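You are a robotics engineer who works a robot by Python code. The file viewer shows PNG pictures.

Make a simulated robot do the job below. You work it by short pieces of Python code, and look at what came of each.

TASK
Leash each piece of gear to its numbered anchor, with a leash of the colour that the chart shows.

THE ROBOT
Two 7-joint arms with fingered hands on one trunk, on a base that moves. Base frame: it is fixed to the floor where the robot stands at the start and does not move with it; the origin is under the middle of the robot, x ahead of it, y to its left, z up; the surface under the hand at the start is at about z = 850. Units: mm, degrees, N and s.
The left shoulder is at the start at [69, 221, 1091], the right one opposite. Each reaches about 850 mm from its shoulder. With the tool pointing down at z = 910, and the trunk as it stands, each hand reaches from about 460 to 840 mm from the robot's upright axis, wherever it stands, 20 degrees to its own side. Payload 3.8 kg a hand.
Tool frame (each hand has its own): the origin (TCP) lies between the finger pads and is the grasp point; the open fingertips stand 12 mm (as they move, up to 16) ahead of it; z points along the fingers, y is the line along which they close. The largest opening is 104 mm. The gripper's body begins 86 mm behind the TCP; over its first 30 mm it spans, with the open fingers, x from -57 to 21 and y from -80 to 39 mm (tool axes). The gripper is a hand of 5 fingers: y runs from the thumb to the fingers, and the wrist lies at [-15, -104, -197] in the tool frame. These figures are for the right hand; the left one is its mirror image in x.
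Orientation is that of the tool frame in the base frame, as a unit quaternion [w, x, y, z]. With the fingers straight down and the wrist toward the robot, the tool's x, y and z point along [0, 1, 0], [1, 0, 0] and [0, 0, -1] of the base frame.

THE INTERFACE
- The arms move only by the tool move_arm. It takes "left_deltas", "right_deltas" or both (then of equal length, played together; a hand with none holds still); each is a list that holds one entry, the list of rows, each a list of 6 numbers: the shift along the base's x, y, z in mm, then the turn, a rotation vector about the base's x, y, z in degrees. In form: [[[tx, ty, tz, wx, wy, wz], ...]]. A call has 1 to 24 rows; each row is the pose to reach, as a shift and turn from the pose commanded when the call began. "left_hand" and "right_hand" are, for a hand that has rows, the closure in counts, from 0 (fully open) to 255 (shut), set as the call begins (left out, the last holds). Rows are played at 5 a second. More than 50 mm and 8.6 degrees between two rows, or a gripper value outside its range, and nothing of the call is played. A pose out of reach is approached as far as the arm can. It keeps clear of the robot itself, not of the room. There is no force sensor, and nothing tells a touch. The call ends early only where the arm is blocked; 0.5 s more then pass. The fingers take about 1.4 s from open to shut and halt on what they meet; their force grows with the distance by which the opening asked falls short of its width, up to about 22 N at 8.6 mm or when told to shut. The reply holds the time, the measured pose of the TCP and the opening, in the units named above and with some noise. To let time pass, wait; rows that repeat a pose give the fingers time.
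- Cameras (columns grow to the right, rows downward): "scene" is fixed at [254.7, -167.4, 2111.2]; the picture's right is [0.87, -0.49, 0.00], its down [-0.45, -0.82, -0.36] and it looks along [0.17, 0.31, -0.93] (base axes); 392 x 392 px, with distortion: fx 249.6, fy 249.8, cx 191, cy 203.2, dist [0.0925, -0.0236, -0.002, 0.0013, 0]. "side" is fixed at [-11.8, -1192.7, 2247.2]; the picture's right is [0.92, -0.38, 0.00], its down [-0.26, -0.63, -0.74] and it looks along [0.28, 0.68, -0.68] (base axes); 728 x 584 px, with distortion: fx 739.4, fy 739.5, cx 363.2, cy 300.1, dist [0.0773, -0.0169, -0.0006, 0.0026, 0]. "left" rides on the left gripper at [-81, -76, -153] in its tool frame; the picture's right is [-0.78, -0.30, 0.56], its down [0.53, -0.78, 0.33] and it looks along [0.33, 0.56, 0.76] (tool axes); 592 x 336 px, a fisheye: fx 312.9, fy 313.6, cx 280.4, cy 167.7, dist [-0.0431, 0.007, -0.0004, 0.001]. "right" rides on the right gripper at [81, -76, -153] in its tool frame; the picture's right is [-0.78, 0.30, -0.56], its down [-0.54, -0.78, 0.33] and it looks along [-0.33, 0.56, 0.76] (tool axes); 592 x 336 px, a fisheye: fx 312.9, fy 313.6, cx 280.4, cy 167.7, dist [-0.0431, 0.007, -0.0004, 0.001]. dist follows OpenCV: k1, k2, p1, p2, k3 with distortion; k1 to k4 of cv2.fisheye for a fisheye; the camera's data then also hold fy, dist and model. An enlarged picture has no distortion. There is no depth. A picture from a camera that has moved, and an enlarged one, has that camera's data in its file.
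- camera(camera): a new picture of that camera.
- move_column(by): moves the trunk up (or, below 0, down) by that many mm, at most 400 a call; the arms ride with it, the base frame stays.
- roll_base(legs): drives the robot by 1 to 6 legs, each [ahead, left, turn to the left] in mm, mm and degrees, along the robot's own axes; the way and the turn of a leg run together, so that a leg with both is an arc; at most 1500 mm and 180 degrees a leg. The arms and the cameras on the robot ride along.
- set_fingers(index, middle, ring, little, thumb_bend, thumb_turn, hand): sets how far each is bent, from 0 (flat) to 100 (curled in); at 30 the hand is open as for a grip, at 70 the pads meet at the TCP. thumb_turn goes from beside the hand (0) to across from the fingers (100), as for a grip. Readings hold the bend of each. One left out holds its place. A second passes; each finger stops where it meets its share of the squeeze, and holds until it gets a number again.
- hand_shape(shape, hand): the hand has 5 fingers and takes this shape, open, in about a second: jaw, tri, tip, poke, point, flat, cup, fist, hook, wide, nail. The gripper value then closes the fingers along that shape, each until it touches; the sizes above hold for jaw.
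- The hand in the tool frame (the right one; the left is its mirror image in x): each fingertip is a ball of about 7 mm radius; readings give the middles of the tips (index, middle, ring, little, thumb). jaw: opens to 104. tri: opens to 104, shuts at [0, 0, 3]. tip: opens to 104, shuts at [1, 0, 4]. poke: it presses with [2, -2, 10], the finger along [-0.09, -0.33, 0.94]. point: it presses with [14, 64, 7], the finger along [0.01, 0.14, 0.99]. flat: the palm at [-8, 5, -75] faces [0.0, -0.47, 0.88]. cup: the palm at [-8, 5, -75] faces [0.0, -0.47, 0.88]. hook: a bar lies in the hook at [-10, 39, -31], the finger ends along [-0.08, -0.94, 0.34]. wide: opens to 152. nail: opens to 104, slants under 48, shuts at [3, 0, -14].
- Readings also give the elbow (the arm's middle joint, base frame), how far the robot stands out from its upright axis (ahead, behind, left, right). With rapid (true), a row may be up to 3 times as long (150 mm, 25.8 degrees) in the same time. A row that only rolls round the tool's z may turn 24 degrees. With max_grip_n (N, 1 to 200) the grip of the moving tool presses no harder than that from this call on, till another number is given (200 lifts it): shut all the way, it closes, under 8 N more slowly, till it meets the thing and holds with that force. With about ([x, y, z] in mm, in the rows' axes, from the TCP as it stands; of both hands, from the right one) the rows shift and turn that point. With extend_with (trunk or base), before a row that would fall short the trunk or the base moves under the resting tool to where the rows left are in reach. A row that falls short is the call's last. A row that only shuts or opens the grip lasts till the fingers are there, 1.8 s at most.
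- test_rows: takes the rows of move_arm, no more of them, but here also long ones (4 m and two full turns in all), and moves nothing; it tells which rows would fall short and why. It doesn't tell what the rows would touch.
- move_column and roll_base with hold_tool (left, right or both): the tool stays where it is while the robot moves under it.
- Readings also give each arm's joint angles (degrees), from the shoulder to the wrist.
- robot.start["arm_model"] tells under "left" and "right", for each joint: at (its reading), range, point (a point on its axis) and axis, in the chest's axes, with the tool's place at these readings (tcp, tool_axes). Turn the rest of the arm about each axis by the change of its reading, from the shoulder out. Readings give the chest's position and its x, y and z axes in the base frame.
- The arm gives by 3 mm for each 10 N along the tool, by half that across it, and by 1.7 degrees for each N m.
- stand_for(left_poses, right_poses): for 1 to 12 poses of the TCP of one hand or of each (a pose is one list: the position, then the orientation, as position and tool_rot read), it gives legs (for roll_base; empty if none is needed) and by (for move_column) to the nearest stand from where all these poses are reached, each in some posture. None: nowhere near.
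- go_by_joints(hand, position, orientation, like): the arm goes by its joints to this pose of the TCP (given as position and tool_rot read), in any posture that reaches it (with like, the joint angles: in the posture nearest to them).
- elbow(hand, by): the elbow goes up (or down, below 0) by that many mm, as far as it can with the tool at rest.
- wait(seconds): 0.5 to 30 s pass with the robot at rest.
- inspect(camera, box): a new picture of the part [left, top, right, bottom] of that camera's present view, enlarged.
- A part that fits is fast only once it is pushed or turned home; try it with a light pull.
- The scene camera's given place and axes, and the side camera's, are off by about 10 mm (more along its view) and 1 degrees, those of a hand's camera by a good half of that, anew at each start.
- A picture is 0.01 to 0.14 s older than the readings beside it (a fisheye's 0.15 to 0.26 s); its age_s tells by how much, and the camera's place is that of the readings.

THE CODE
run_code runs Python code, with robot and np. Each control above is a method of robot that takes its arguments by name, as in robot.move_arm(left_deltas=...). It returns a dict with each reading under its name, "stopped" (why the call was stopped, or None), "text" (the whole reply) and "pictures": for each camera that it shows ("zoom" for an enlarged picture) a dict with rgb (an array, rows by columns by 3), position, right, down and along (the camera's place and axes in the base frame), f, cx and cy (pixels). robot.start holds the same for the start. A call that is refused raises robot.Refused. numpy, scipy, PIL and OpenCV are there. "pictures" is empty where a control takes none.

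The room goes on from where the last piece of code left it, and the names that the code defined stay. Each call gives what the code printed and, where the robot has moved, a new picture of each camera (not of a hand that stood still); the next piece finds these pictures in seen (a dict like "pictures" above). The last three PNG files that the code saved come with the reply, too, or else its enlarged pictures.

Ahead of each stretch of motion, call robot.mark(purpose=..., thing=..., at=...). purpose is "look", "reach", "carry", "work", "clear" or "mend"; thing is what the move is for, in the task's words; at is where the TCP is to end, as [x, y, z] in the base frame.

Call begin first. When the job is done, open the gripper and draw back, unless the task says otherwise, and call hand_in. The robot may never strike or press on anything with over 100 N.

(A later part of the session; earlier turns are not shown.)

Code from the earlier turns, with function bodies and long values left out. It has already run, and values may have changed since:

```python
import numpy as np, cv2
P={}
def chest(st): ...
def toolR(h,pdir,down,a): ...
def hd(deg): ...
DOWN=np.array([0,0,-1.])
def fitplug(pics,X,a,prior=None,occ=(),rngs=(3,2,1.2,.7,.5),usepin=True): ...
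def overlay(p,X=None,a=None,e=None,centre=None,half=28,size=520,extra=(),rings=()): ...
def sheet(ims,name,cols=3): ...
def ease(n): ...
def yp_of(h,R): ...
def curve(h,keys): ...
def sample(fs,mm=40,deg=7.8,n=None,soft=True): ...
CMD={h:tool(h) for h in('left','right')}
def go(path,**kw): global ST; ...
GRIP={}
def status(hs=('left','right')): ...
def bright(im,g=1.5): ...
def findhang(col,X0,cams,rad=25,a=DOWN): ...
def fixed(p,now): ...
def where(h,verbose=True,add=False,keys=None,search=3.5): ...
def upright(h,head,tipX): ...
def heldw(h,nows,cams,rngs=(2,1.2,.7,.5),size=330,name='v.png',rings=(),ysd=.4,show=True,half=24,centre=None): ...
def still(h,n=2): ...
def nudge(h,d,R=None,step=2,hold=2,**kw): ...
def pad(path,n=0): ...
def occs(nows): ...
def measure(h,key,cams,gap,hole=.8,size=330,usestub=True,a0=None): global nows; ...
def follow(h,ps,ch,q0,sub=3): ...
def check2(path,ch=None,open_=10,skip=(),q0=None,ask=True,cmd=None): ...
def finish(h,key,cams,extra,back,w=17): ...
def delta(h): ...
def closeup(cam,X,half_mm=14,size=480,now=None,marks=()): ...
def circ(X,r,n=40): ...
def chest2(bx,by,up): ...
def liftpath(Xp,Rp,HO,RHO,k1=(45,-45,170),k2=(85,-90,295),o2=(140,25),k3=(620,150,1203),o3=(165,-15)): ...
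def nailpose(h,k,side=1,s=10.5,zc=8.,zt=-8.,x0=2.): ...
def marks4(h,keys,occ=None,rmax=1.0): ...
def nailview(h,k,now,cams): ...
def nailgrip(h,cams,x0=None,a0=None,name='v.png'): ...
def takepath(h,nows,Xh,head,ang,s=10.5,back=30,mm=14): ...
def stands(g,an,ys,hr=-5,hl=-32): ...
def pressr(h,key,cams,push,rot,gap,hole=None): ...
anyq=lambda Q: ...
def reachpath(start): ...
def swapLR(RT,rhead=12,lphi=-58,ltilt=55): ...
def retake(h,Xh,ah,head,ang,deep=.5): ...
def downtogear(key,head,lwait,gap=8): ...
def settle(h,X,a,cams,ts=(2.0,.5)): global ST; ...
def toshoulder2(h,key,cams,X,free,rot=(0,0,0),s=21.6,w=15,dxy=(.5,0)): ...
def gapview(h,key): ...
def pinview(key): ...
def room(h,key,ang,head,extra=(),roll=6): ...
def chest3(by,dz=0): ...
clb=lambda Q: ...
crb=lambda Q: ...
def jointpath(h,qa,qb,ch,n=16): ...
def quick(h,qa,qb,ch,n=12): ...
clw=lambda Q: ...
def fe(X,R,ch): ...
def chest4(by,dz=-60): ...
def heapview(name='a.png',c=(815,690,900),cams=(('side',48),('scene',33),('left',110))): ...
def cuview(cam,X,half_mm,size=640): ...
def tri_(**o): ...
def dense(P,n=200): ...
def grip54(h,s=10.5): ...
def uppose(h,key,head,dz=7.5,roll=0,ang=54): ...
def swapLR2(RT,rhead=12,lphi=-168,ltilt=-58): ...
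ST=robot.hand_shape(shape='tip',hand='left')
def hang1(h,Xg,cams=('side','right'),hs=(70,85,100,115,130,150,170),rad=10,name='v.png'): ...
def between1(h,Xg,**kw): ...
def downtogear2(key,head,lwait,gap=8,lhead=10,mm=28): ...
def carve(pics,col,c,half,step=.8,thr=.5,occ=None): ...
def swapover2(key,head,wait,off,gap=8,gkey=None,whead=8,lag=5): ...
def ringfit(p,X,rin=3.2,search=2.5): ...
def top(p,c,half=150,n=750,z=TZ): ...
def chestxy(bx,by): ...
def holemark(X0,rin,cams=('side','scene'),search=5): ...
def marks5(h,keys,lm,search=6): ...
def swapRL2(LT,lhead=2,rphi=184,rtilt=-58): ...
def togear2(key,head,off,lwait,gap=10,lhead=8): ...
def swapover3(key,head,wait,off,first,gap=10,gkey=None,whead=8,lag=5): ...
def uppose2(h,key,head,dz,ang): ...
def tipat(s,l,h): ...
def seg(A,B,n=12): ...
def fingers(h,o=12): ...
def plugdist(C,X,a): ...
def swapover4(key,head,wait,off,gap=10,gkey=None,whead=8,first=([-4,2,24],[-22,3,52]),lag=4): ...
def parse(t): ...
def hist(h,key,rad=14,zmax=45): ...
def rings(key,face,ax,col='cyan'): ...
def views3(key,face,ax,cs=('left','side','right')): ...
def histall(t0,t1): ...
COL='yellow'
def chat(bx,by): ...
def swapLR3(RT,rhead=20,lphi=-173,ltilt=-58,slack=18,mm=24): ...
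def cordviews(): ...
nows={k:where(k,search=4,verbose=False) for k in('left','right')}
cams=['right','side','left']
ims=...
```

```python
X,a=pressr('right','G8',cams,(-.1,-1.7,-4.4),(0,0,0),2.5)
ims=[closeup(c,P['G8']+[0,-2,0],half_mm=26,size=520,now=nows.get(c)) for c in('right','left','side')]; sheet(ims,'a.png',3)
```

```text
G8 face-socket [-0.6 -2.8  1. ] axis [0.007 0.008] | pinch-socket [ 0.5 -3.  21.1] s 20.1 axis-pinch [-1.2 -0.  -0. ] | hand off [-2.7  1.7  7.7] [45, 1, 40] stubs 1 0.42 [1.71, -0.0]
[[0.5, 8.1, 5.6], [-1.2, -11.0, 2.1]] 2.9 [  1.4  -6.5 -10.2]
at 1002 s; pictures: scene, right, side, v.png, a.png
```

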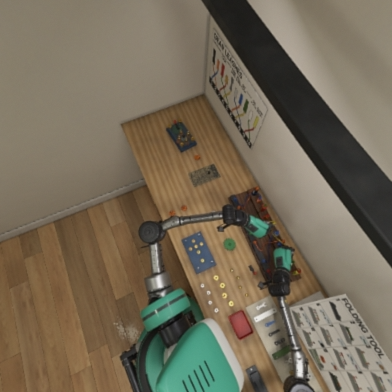

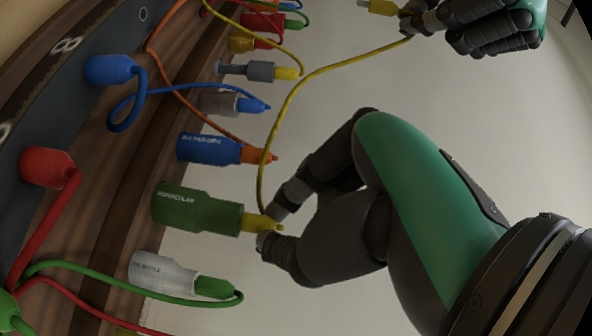

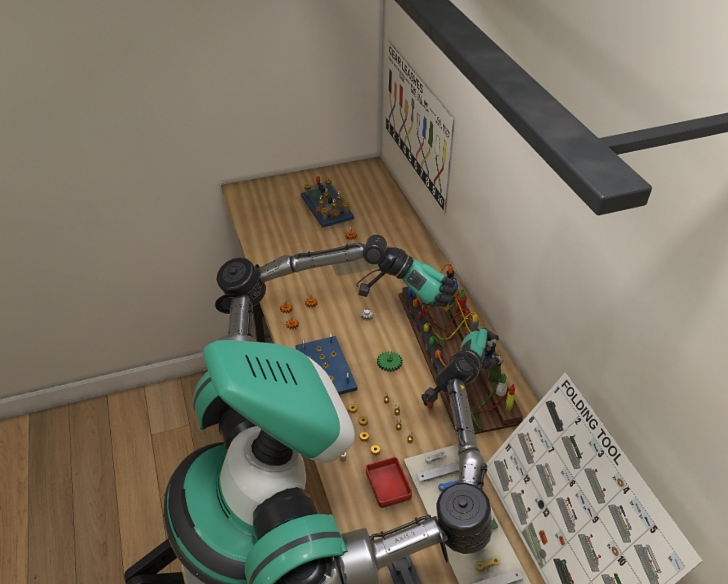

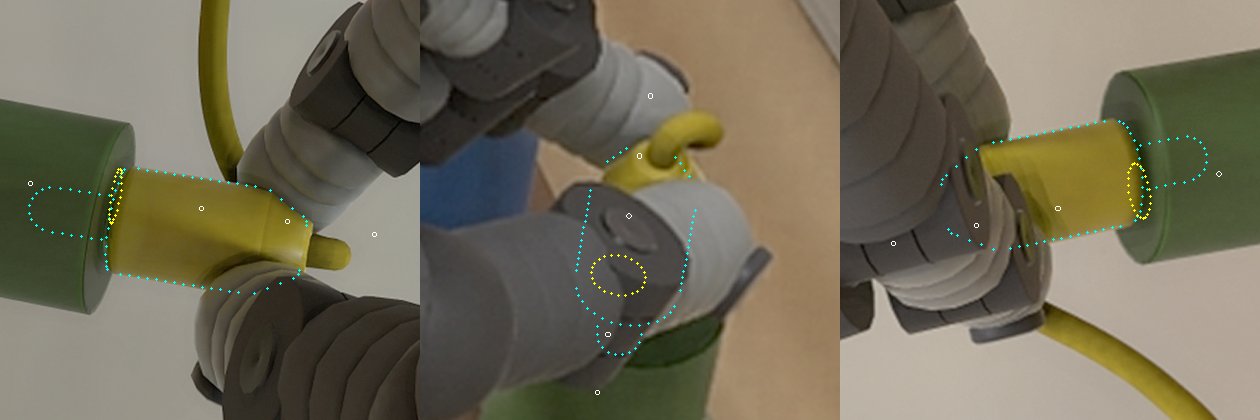

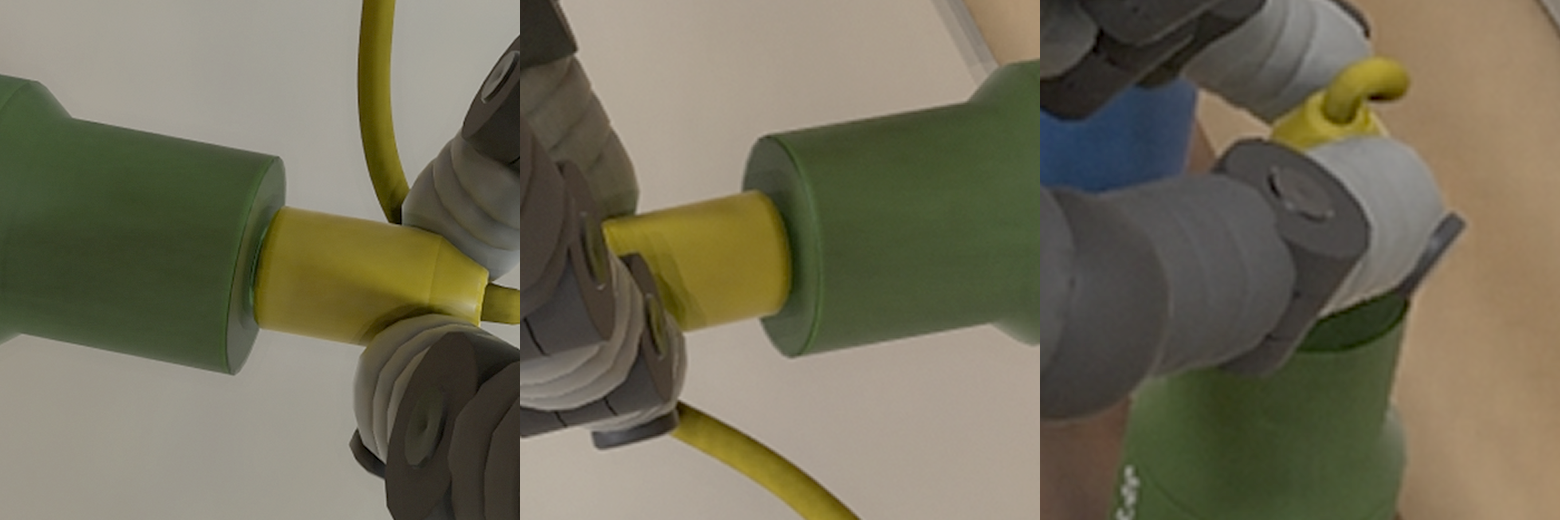

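```python
X,a=pressr('right','G8',cams,(0,.2,-3.2),(0,0,0),.3)
ims=[closeup(c,P['G8']+[0,-2,0],half_mm=16,size=520,now=nows.get(c)) for c in('right','left')]; sheet(ims,'a.png',3)
```

```text
G8 face-socket [ 1.2 -3.5 -0.2] axis [-0.014  0.03 ] | pinch-socket [ 0.6 -4.6 20.8] s 21.1 axis-pinch [0.9 0.5 0. ] | hand off [-2.6 -0.1 10.6] [39, 1, 38] stubs 0 0.58 [0.69, 0.0]
[[0.5, 8.1, 5.6], [-1.2, -11.0, 2.1]] 2.9 [  1.4  -6.3 -13.4]
at 1002 s; pictures: scene, side, v.png, a.png
```

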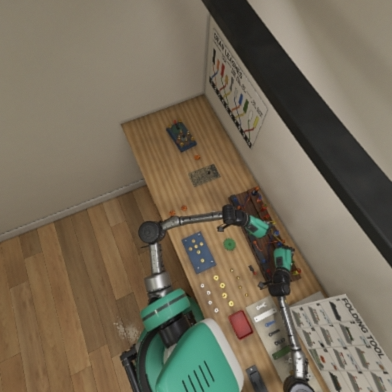

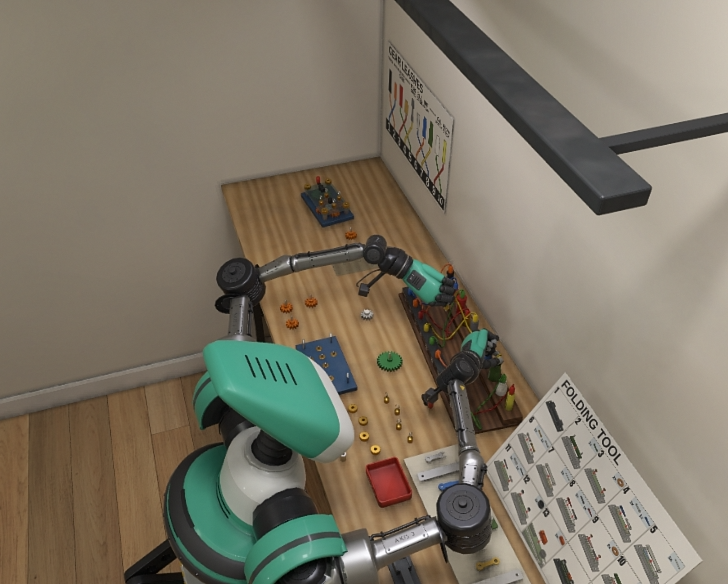

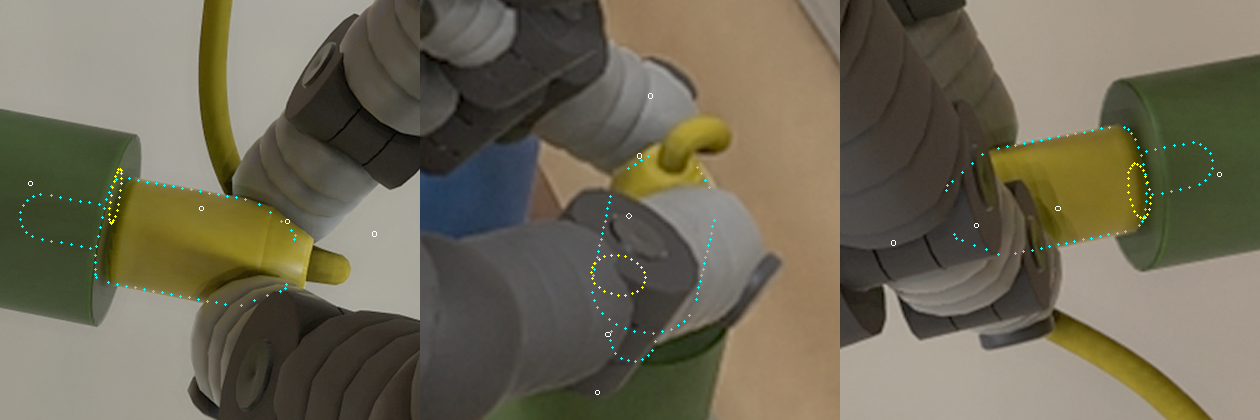

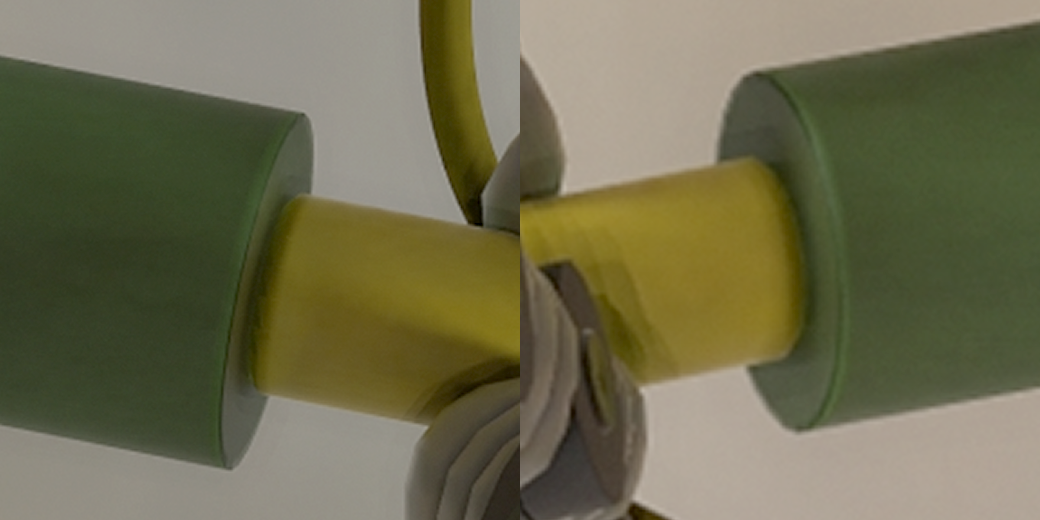

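```python
X,a=finish('right','G8',cams,1.2,np.array([-.5,4.3,6.2]),w=18)
ims=[closeup(c,P[k]+[0,0,2],half_mm=16,size=520,now=nows.get(c),marks=[(circ(P[k],6),'red')]) for c,k in(('right','G8'),('left','G8'),('right','G7'),('right','G6'),('left','G6'),('right','G9'))]; sheet([i for i in ims if i is not None],'a.png',3); status()
```

```text
G8 face-socket [-0.2 -0.6  0.3] axis [-0.009  0.004] | pinch-socket [ 1.3 -1.1 19.8] s 19.6 axis-pinch [-1.3  0.4  0. ] | hand off [-1.3 -0.9  3.4] [54, 20, 39] stubs 1 0.66 [-0.93, -0.04]
left cmd [ 698.3  -62.7 1037.2] read off [-2.9 -0.   1.2] [ 0.7  0.4 -0.3] cam off [-2.6  1.7  1.7] [ 0.6  0.2 -0.1] w 5.2 q [-32, 106, 68, 99, 120, -46, -85] elbow [241, 142, 1079]
right cmd [ 750.  -205.4  953.4] read off [-1.8 -1.2  2.6] [-0.4  0.3 -1. ] cam off [-0.4 -1.1  3.9] [-0.3  0.2 -0.8] w 18.9 q [116, 10, -92, 81, 43, -40, 1] elbow [437, -596, 1061]
at 1005 s; pictures: scene, right, side, v.png, a.png
```

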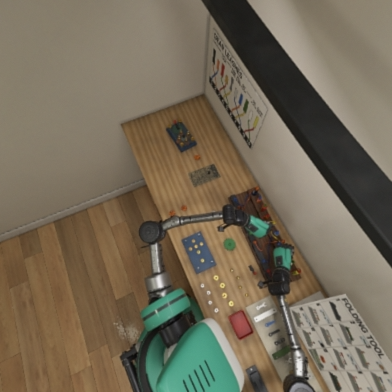

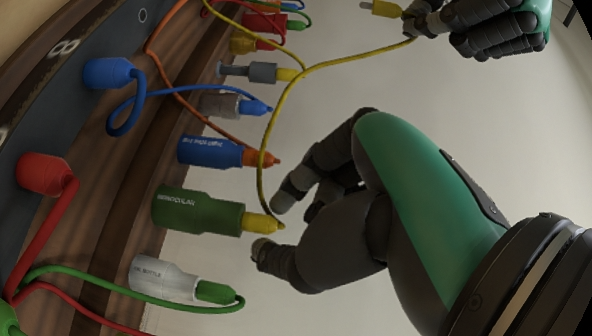

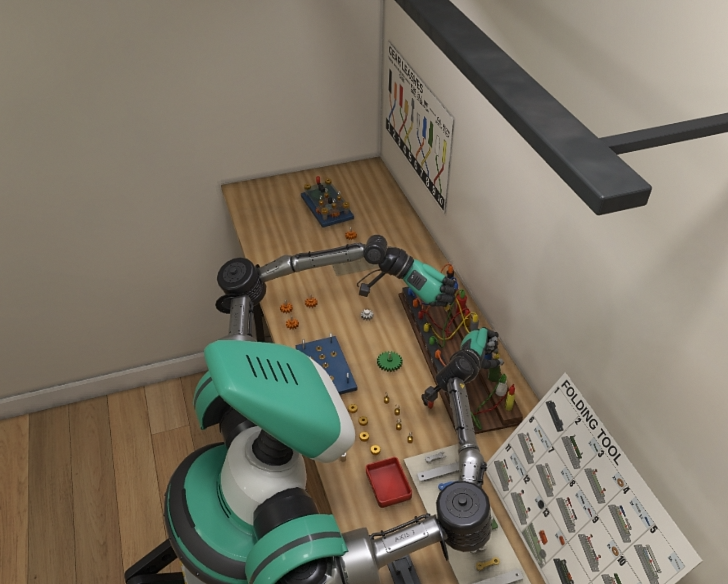

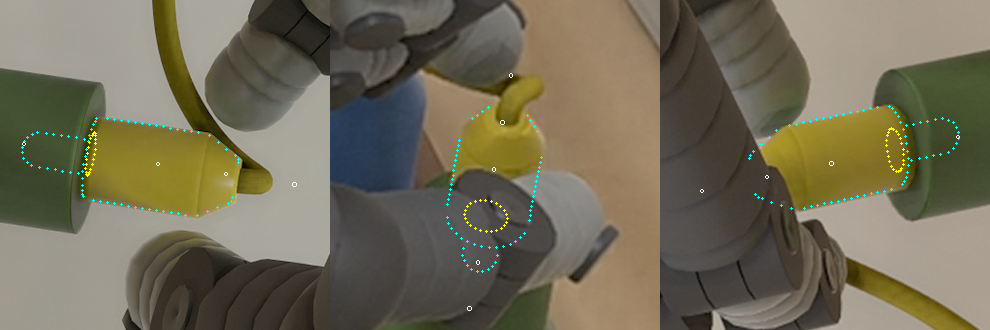

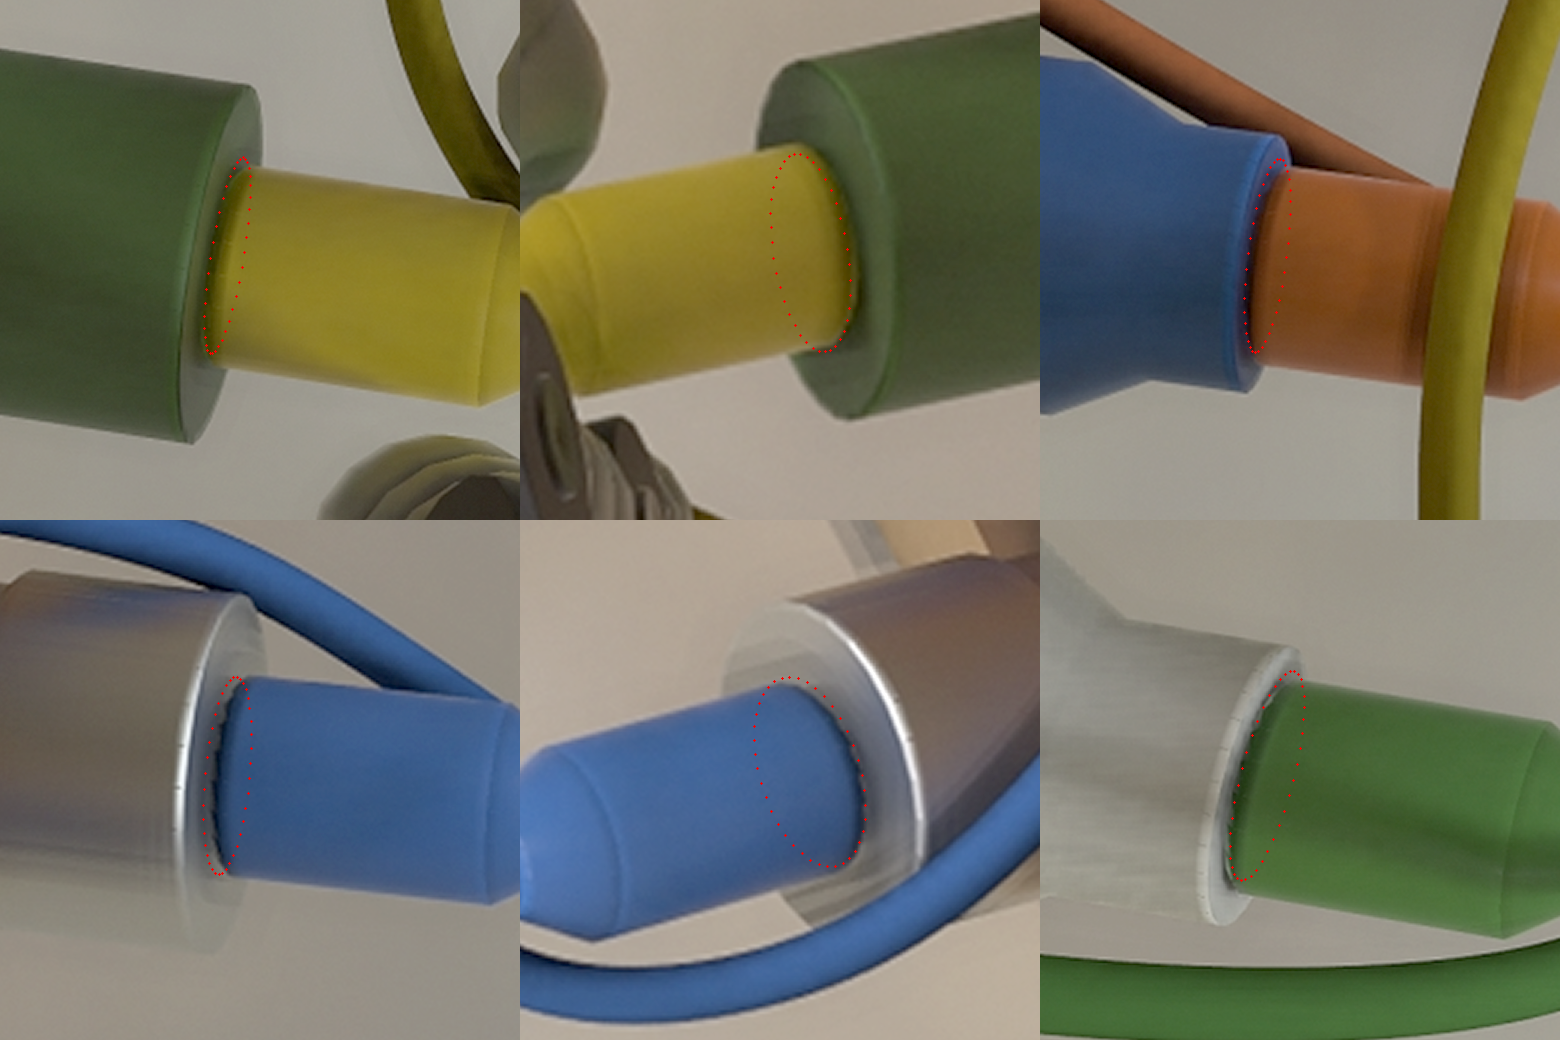

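```python
X,a=heldw('left',nows,['left','right','side'],size=420); print(delta('left'),ST['left_fingertips'][::4])
HEAD=-4
path=swapover3('A7',HEAD,P['A7']+[-70,-198,111],(-2.8,1.8,.3),([-4,1,18],[-24,2,52]),gap=11,gkey='G8')
t=follow('left',path['left'],chest(ST),ST['left_joint angles']); print([q[0].round().astype(int).tolist()[4:] for q in t])
```

```text
left plug: face [-9.31 -0.77  9.97] s 11.6 axis at [-0.1 -0.4  3. ] angle 52.8 skew -1.6 | n [14, 16, 0] rms 0.95 sd [0.08 0.06 0.09] bias [-0. -0.  0.]
-0.3 [[-1.5, 2.9, 2.5], [0.3, -10.5, 1.7]]
right 16 rows; margin 18 at 11 err 0.0 step 13 end q [126, 49, -90, 126, 71, -41, -23] elbow [350.0, -776.0, 1085.0] clear ((23.5, 'pG9', 'thumbIP'), 0) body 96
left 16 rows; margin 25 at 15 err 0.0 step 4 end q [-41, 101, 61, 118, 114, -28, -85] elbow [228.0, 149.0, 1046.0] clear ((14.5, 'pA8', 'indexm'), 13) body 243
between arms ((51.5, 'indexPIP', 'indexp'), 2)
robot: every row is in reach
[177, 177, 177, 177, 177, 177, 171, 159, 148, 136, 127, 121, 121, 123, 123, 123]
[[121, -44, -86], [121, -44, -86], [121, -44, -86], [121, -44, -86], [121, -44, -86], [121, -44, -86], [122, -45, -86], [123, -45, -86], [123, -43, -86], [120, -40, -83], [118, -37, -82], [116, -33, -83], [114, -30, -84], [114, -28, -85], [114, -28, -85], [114, -28, -85]]
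at 1005 s; pictures: scene, side, v.png
```

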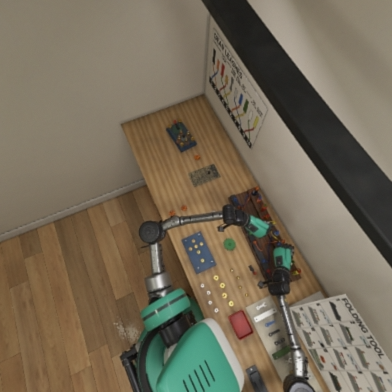

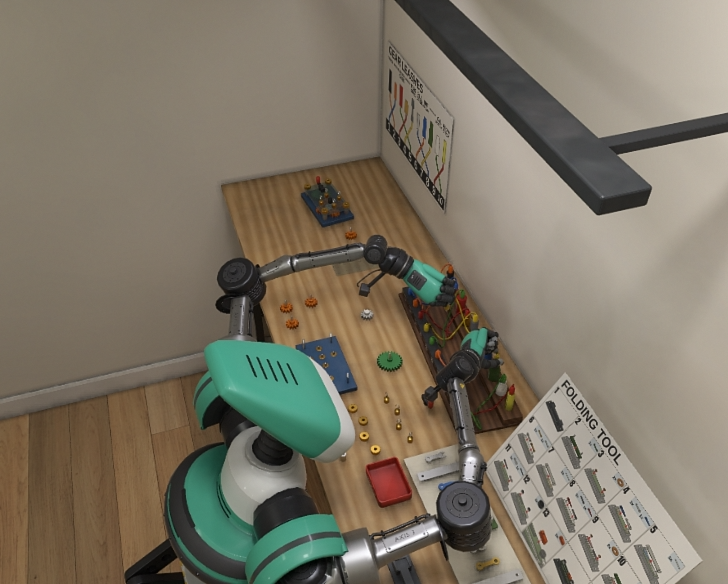

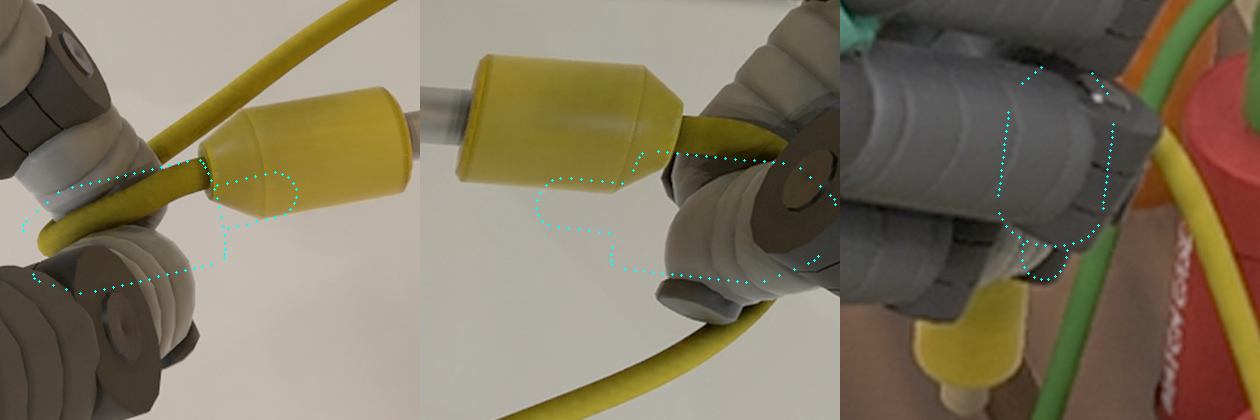

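```python
T,R=nows['left']; m=T+R@[0,0,3.3]
Xg=m+[-7,0,-32]
X,pics,s=findhang(COL,Xg,['left','right','side'],rad=10); pics=[fixed(p,nows[p['cam']]) if p['cam'] in nows else p for p in pics]
X,a,info=fitplug(pics,X,DOWN,occ=occs(nows)); print(X.round(1),a.round(3),info['n'],round(info['rms'],2),'rel tips',(X-m).round(1),'back rel tips',(X-21*a-m).round(1))
HANG=((X-T)@R,a@R); print(HANG)
sheet([bright(overlay(p,X,a,half=38,size=520,centre=X+[0,0,20])) for p in pics],'v.png',3)
ims=[closeup(c,m,half_mm=22,size=520,now=nows.get(c)) for c in('left','right','side','scene')]; sheet([i for i in ims if i is not None],'a.png',2); print(ST['left_bend'],ST['left_fingertips'])
```

```text
[ 689.5  -58.6 1003.8] [ 0.065  0.079 -0.995] [74, 69, 2] 0.63 rel tips [ -8.4   1.9 -31.8] back rel tips [ -9.8   0.3 -10.9]
(array([-30.61888252,  -2.02283138,  15.4305718 ]), array([-0.76205743, -0.06009855,  0.64471438]))
[71.0, 97.0, 99.0, 100.0, 66.0, 100.0] [[-1.5, 2.9, 2.5], [8.5, -4.2, -53.9], [25.2, -5.0, -60.6], [36.9, -7.0, -66.7], [0.3, -10.5, 1.7]]
at 1005 s; pictures: v.png, a.png
```

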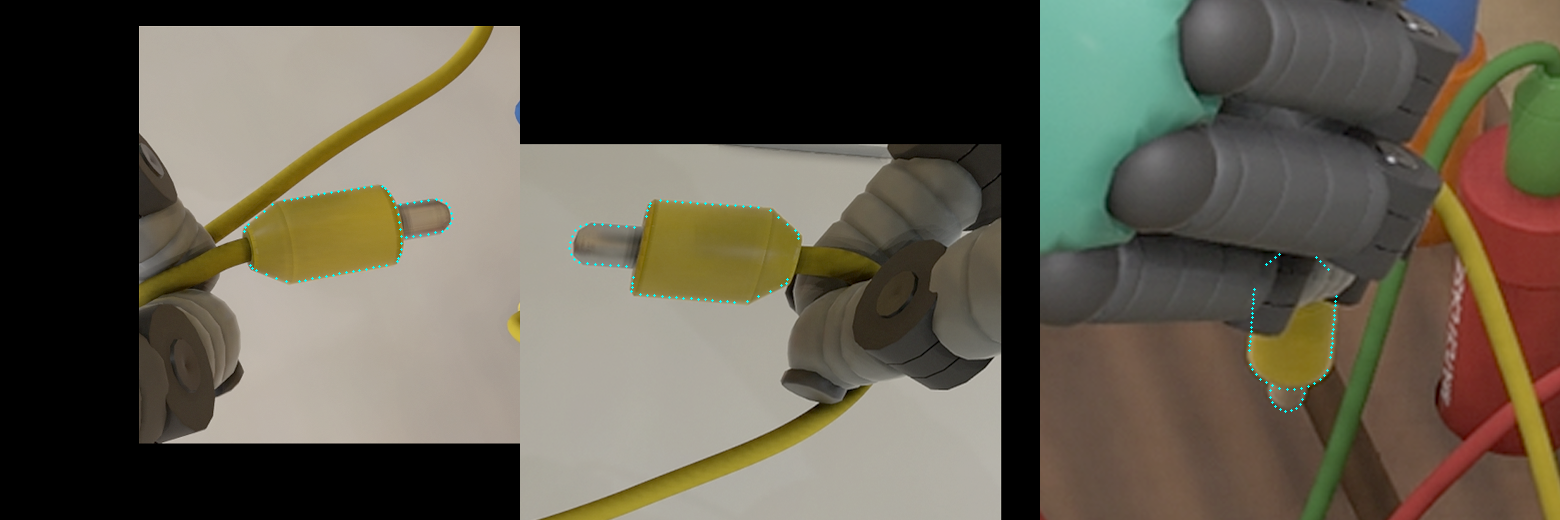

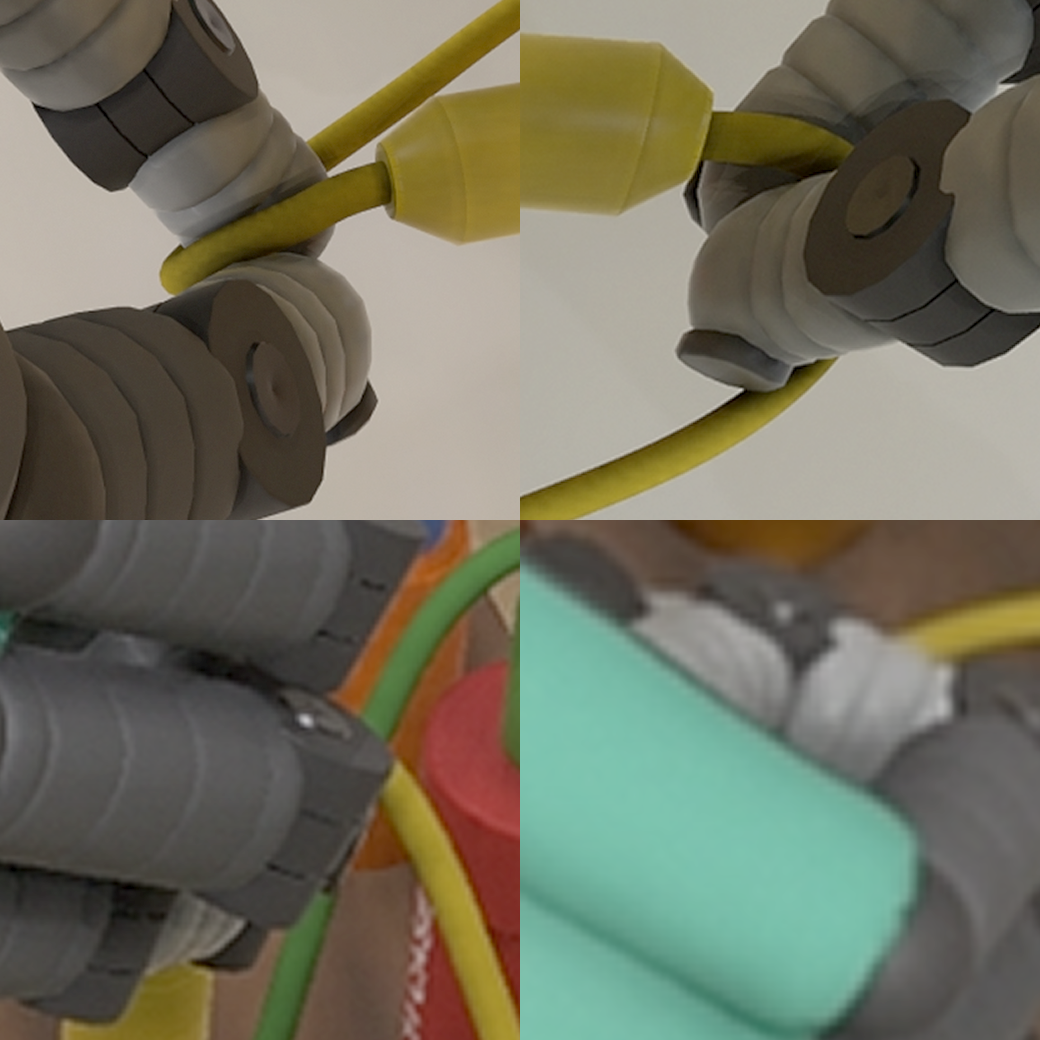

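```python
GRIP['left']=HANG; HEAD=-4
Xr,Rr=CMD['right']; Rw=toolR('right',DOWN,hd(8),54); wait=P['A7']+[-70,-198,111]
mid=np.array([Xr[0]-115,(Xr[1]*.68+wait[1]*.32),Xr[2]+58])
pr=sample({'right':curve('right',[(0,Xr,Rr),(.1,Xr+[-4,1,18],Rr),(.28,Xr+[-24,0,50],Rr),(.6,mid,Rr),(1,wait,Rw)])},mm=28)['right']
Xt,Rt=upright('left',HEAD,P['A7']+[0,0,14]); Xc=Xt-np.array([-2.8,1.8,.5]); L0=CMD['left'][0]; print(Xc,yp_of('left',Rt),Rt[:,1].round(2))
pl=sample({'left':curve('left',[(0,*CMD['left'],-176),(.5,L0+(Xc-L0)*[.7,.7,.25],Rt),(.8,Xc+[0,2,34],Rt),(1,Xc,Rt)])},mm=13,deg=2.5)['left']
path=pad({'right':pr,'left':[CMD['left']]*(len(pr)-4)+pl},2); check2(path,open_=4,skip=('pG8','G8'))
print([round(np.linalg.norm(a[0]-P['G8']-[0,0,24])) for a in path['left']])
print([(a[0]+a[1]@(HANG[0]+10*HANG[1])-P['A7']).round().astype(int).tolist() for a in pl])
```

```text
[ 659.91663246 -141.70843009  936.1361569 ] (np.float64(178.91066638251112), np.float64(-49.81927974156762)) [-0.02 -1.    0.06]
right 22 rows; margin 18 at 11 err 0.0 step 13 end q [126, 49, -89, 126, 71, -42, -23] elbow [350.0, -776.0, 1084.0] clear ((23.5, 'pG9', 'thumbIP'), 0) body 96
left 22 rows; margin 26 at 20 err 0.0 step 2 end q [-40, 104, 63, 114, 117, -32, -81] elbow [240.0, 144.0, 1057.0] clear ((34.6, 'pA6', 'thumbIP'), 19) body 250
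between arms ((54.2, 'indexPIP', 'indexp'), 2)
robot: every row is in reach
[170, 170, 170, 170, 170, 170, 170, 166, 158, 150, 142, 134, 128, 122, 117, 114, 111, 111, 111, 113, 113, 113]
[[41, 73, 114], [35, 62, 112], [29, 50, 108], [24, 40, 103], [18, 30, 96], [14, 21, 88], [10, 13, 79], [6, 7, 69], [4, 2, 57], [3, 0, 45], [3, -1, 32], [3, -2, 20], [3, -2, 14]]
at 1005 s; pictures: scene, side
```

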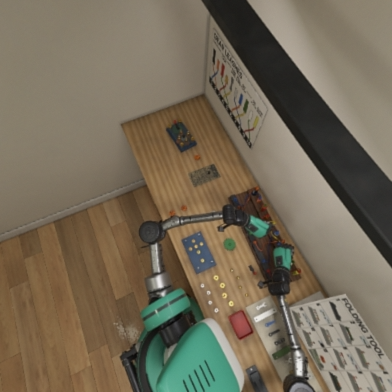

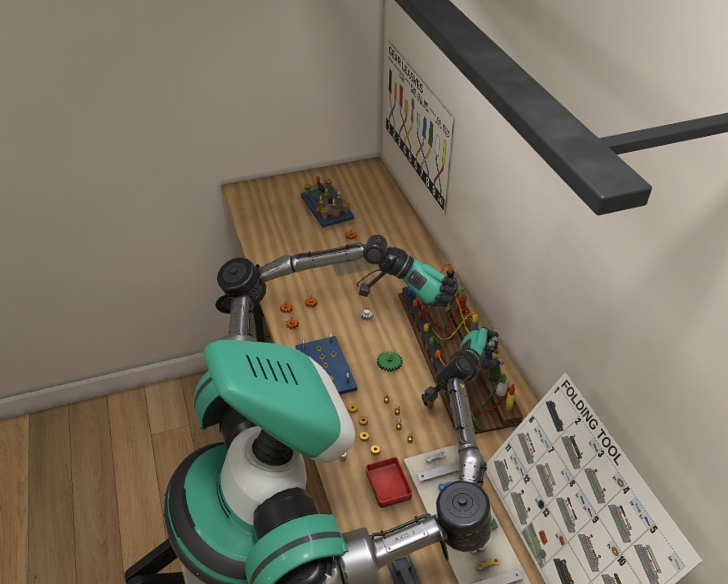

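```python
path=pad({'right':pr,'left':[CMD['left']]*(len(pr)-4)+pl[:10]+[((pl[10][0]+pl[9][0])/2+[0,0,-2],pl[10][1]),pl[10]]},2)
robot.mark(purpose='carry',thing='yellow leash plug to anchor 7',at=pl[-1][0].round(1).tolist())
go(path); status()
open('lib42.py','w').write('''
def alignhang(key,cams=('left','right','side'),rad=6,size=440,half=30):
    """the plug that hangs by its cord from the left fingertips, against the socket"""
    global nows,HANG
    nows={k:where(k,search=5,verbose=False) for k in('left','right')}
    T,R=nows['left']; Xg=T+R@HANG[0]; m=T+R@[0,0,3.3]
    X,pics,s=findhang(COL,Xg,list(cams),rad=rad); pics=[fixed(p,nows[p['cam']]) if p['cam'] in nows else p for p in pics]
    X,a,info=fitplug(pics,X,R@HANG[1],occ=occs(nows)); HANG=((X-T)@R,a@R); e=X+10*a-P[key]
    print('face rel tips',(X-m).round(1),'axis',a[:2].round(3),info['n'],round(info['rms'],2),'| face-socket',(X-P[key]).round(1),'tip-socket',e.round(2),'| hand off',(T-CMD['left'][0]).round(1))
    sheet([bright(overlay(p,X,a,half=half,size=size,centre=X+[0,0,5],rings=[P[key]])) for p in pics],'v.png',3); return X,a,e
''')
exec(open('lib42.py').read())
X,a,e=alignhang('A7',rad=12,half=42)
```

```text
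left cmd [ 659.9 -141.   955. ] read off [-2.8  0.7  0.8] [ 0.7  0.3 -0.1] cam off [-3.1  1.9 -0. ] [ 0.7  0.1 -0.2] w 5.2 q [-39, 104, 65, 113, 117, -35, -80] elbow [239, 142, 1062]
right cmd [ 579.1 -337.7  990.2] read off [-1.4 -2.6  4.5] [-0.5 -0.  -1. ] cam off [-1.1 -1.7  5.6] [-0.3  0.  -0.9] w 19.2 q [127, 49, -90, 127, 71, -42, -22] elbow [347, -775, 1092]
face rel tips [ -8.5   3.3 -31.7] axis [0.026 0.112] [66, 65, 4] 0.83 | face-socket [ 2.2  5.  41.5] tip-socket [ 2.5   6.11 31.54] | hand off [-2.5  3.2 -0.5]
at 1010 s; pictures: scene, right, left, side, v.png
```

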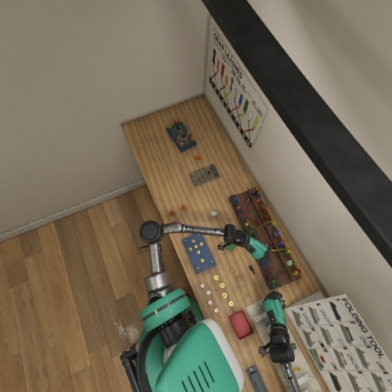

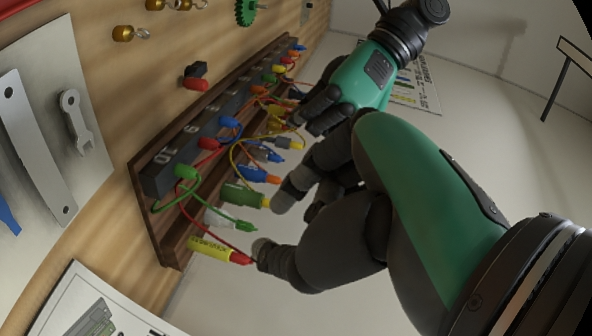

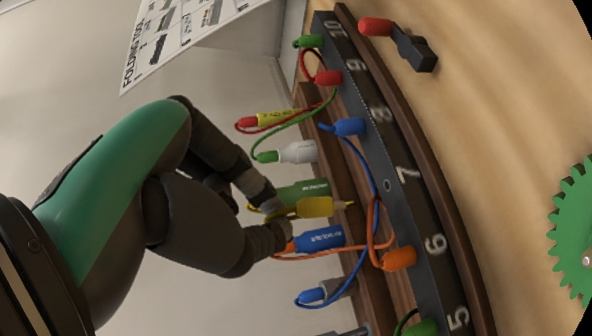

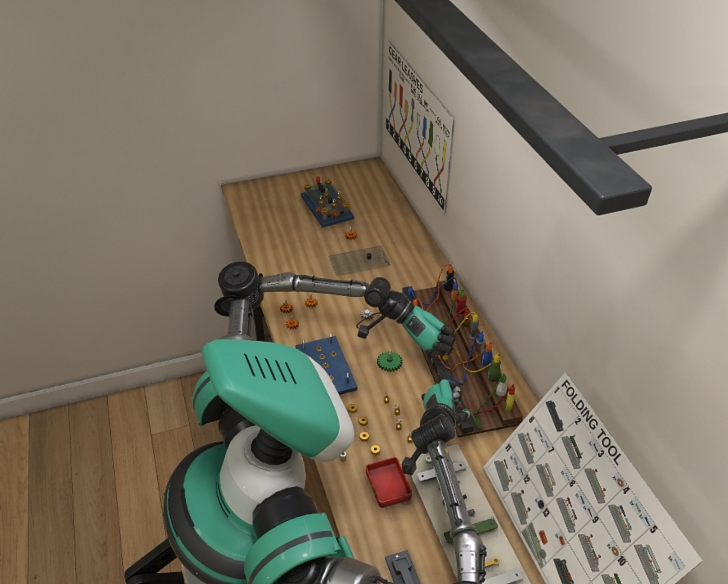

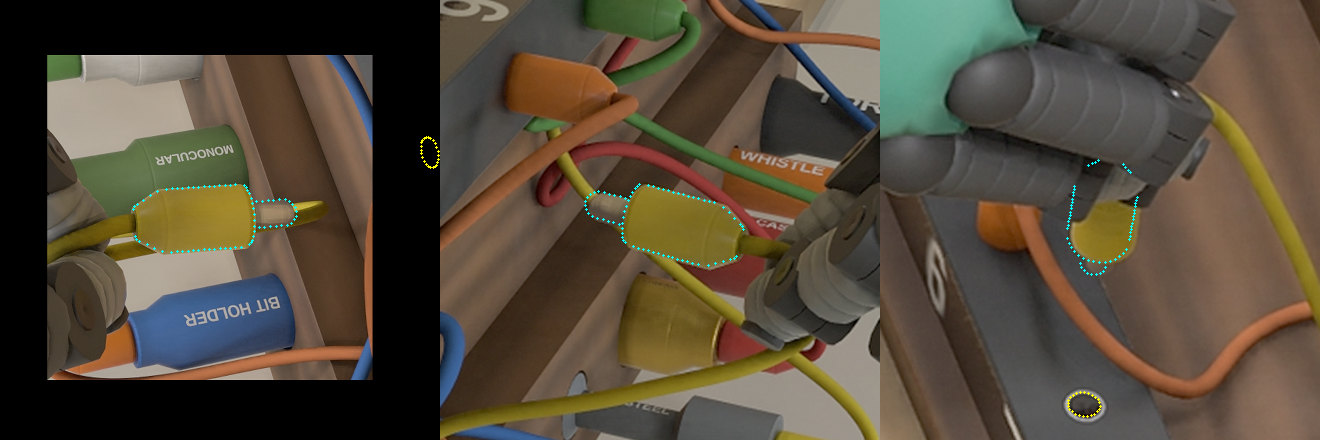

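```python
c=CMD['left']; d=-e+[0,0,3.5]
ps=[(c[0]+d*np.array([min(1,t*1.5),min(1,t*1.5),t]),c[1]) for t in ease(7)]
go({'left':ps+[ps[-1]]*3})
X,a,e=alignhang('A7')
ims=[closeup(c_,P['A7']+[0,0,6],half_mm=14,size=480,now=nows.get(c_),marks=[(circ(P['A7'],3.1),'red')]) for c_ in('left','right','side')]; sheet(ims,'a.png',3)
```

```text
face rel tips [ -8.7   3.  -31.4] axis [0.058 0.087] [65, 70, 0] 0.9 | face-socket [ 0.1 -1.4 13.4] tip-socket [ 0.64 -0.53  3.49] | hand off [-2.   3.2 -0.8]
at 1012 s; pictures: scene, left, side, v.png, a.png
```

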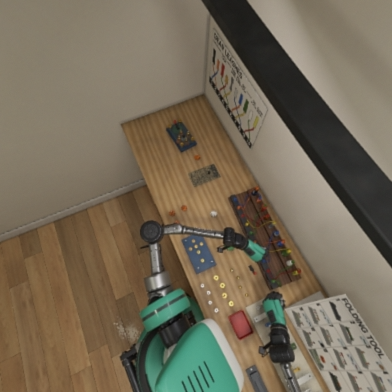

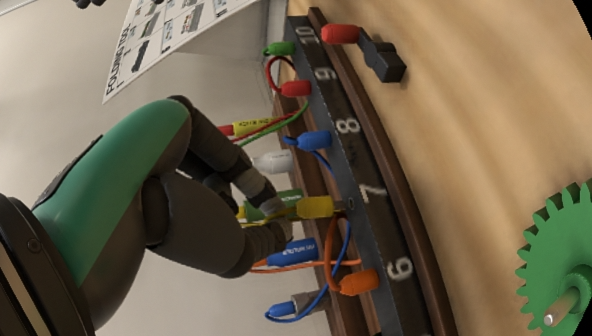

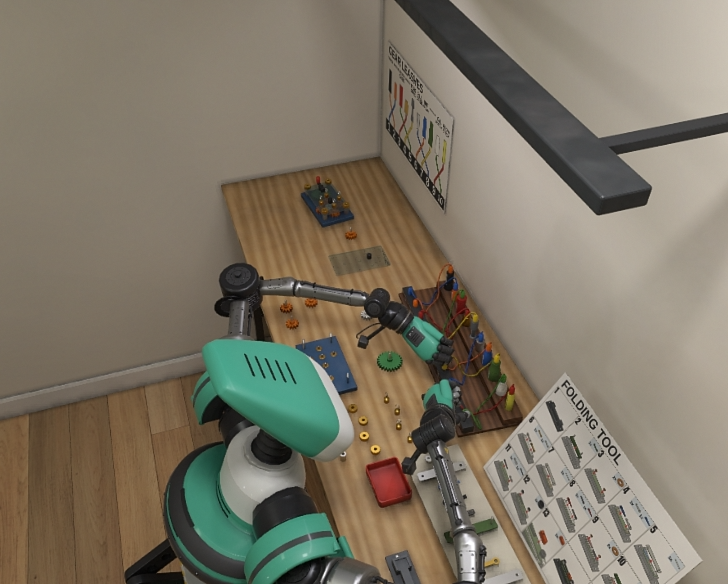

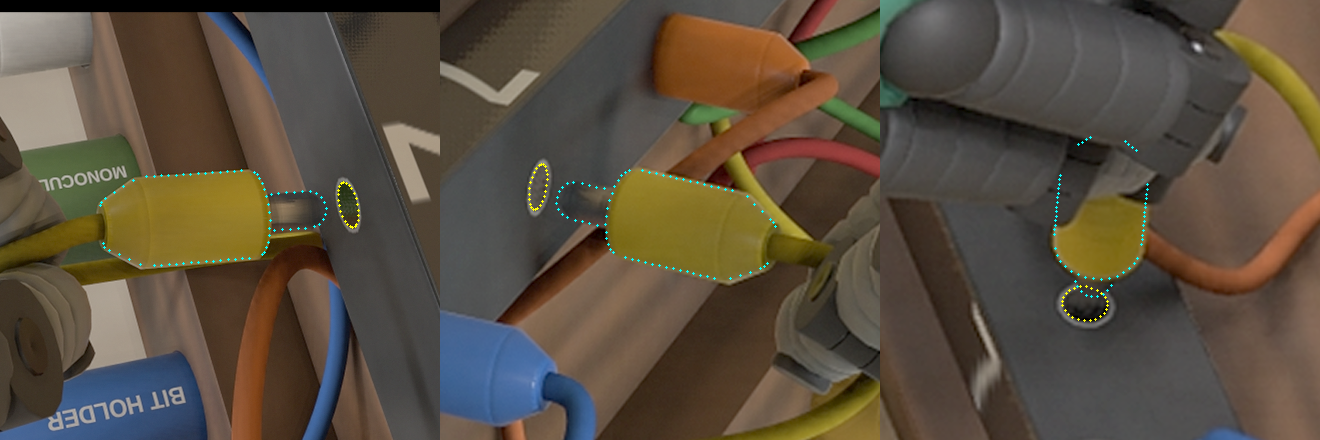

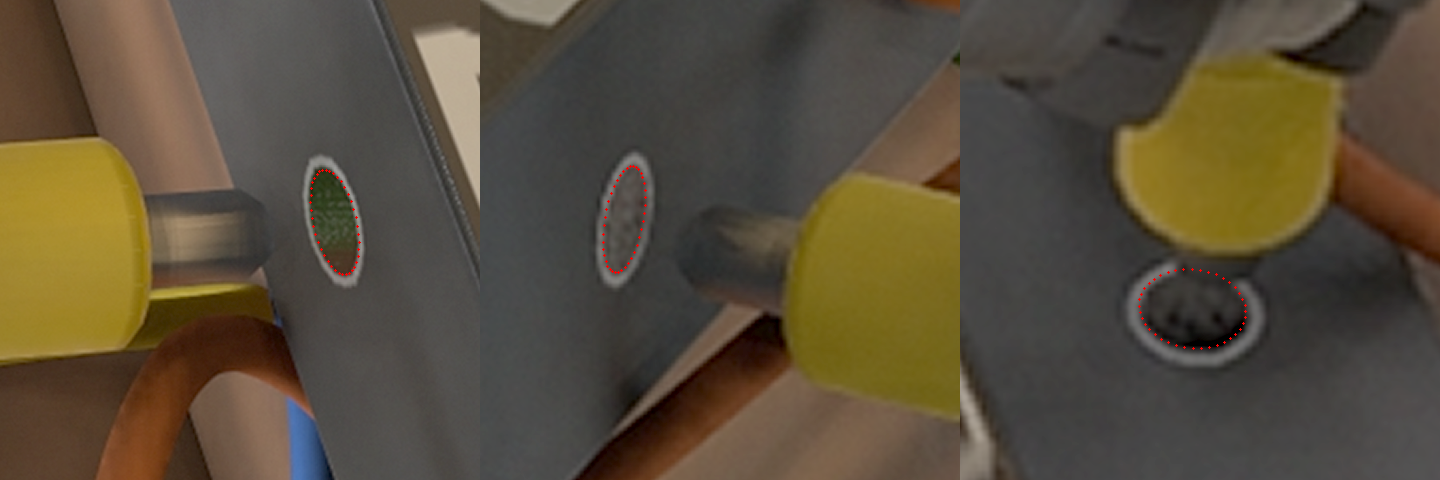

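```python
robot.mark(purpose='work',thing='yellow leash plug into anchor 7',at=(CMD['left'][0]+[0,0,-6]).round(1).tolist())
c=CMD['left']; ps=[(c[0]+np.array(d),c[1]) for d in((-.6,.5,-.8),(-.8,.6,-2),(-.8,.6,-3.2),(-.8,.6,-4.3),(-.7,.8,-5.2),(-.5,1.1,-5.8))]
go({'left':ps+[ps[-1]]*2})
X,a,e=alignhang('A7')
ims=[closeup(c_,P['A7']+[0,0,6],half_mm=14,size=480,now=nows.get(c_),marks=[(circ(P['A7'],3.1),'red')]) for c_ in('left','right','side')]; sheet(ims,'a.png',3)
```

```text
face rel tips [  2.8  -0.7 -31.9] axis [ 0.468 -0.082] [57, 64, 17] 0.67 | face-socket [10.2 -3.8  8.3] tip-socket [14.91 -4.65 -0.47] | hand off [-2.9  3.3  0.4]
at 1014 s; pictures: scene, left, side, v.png, a.png
```

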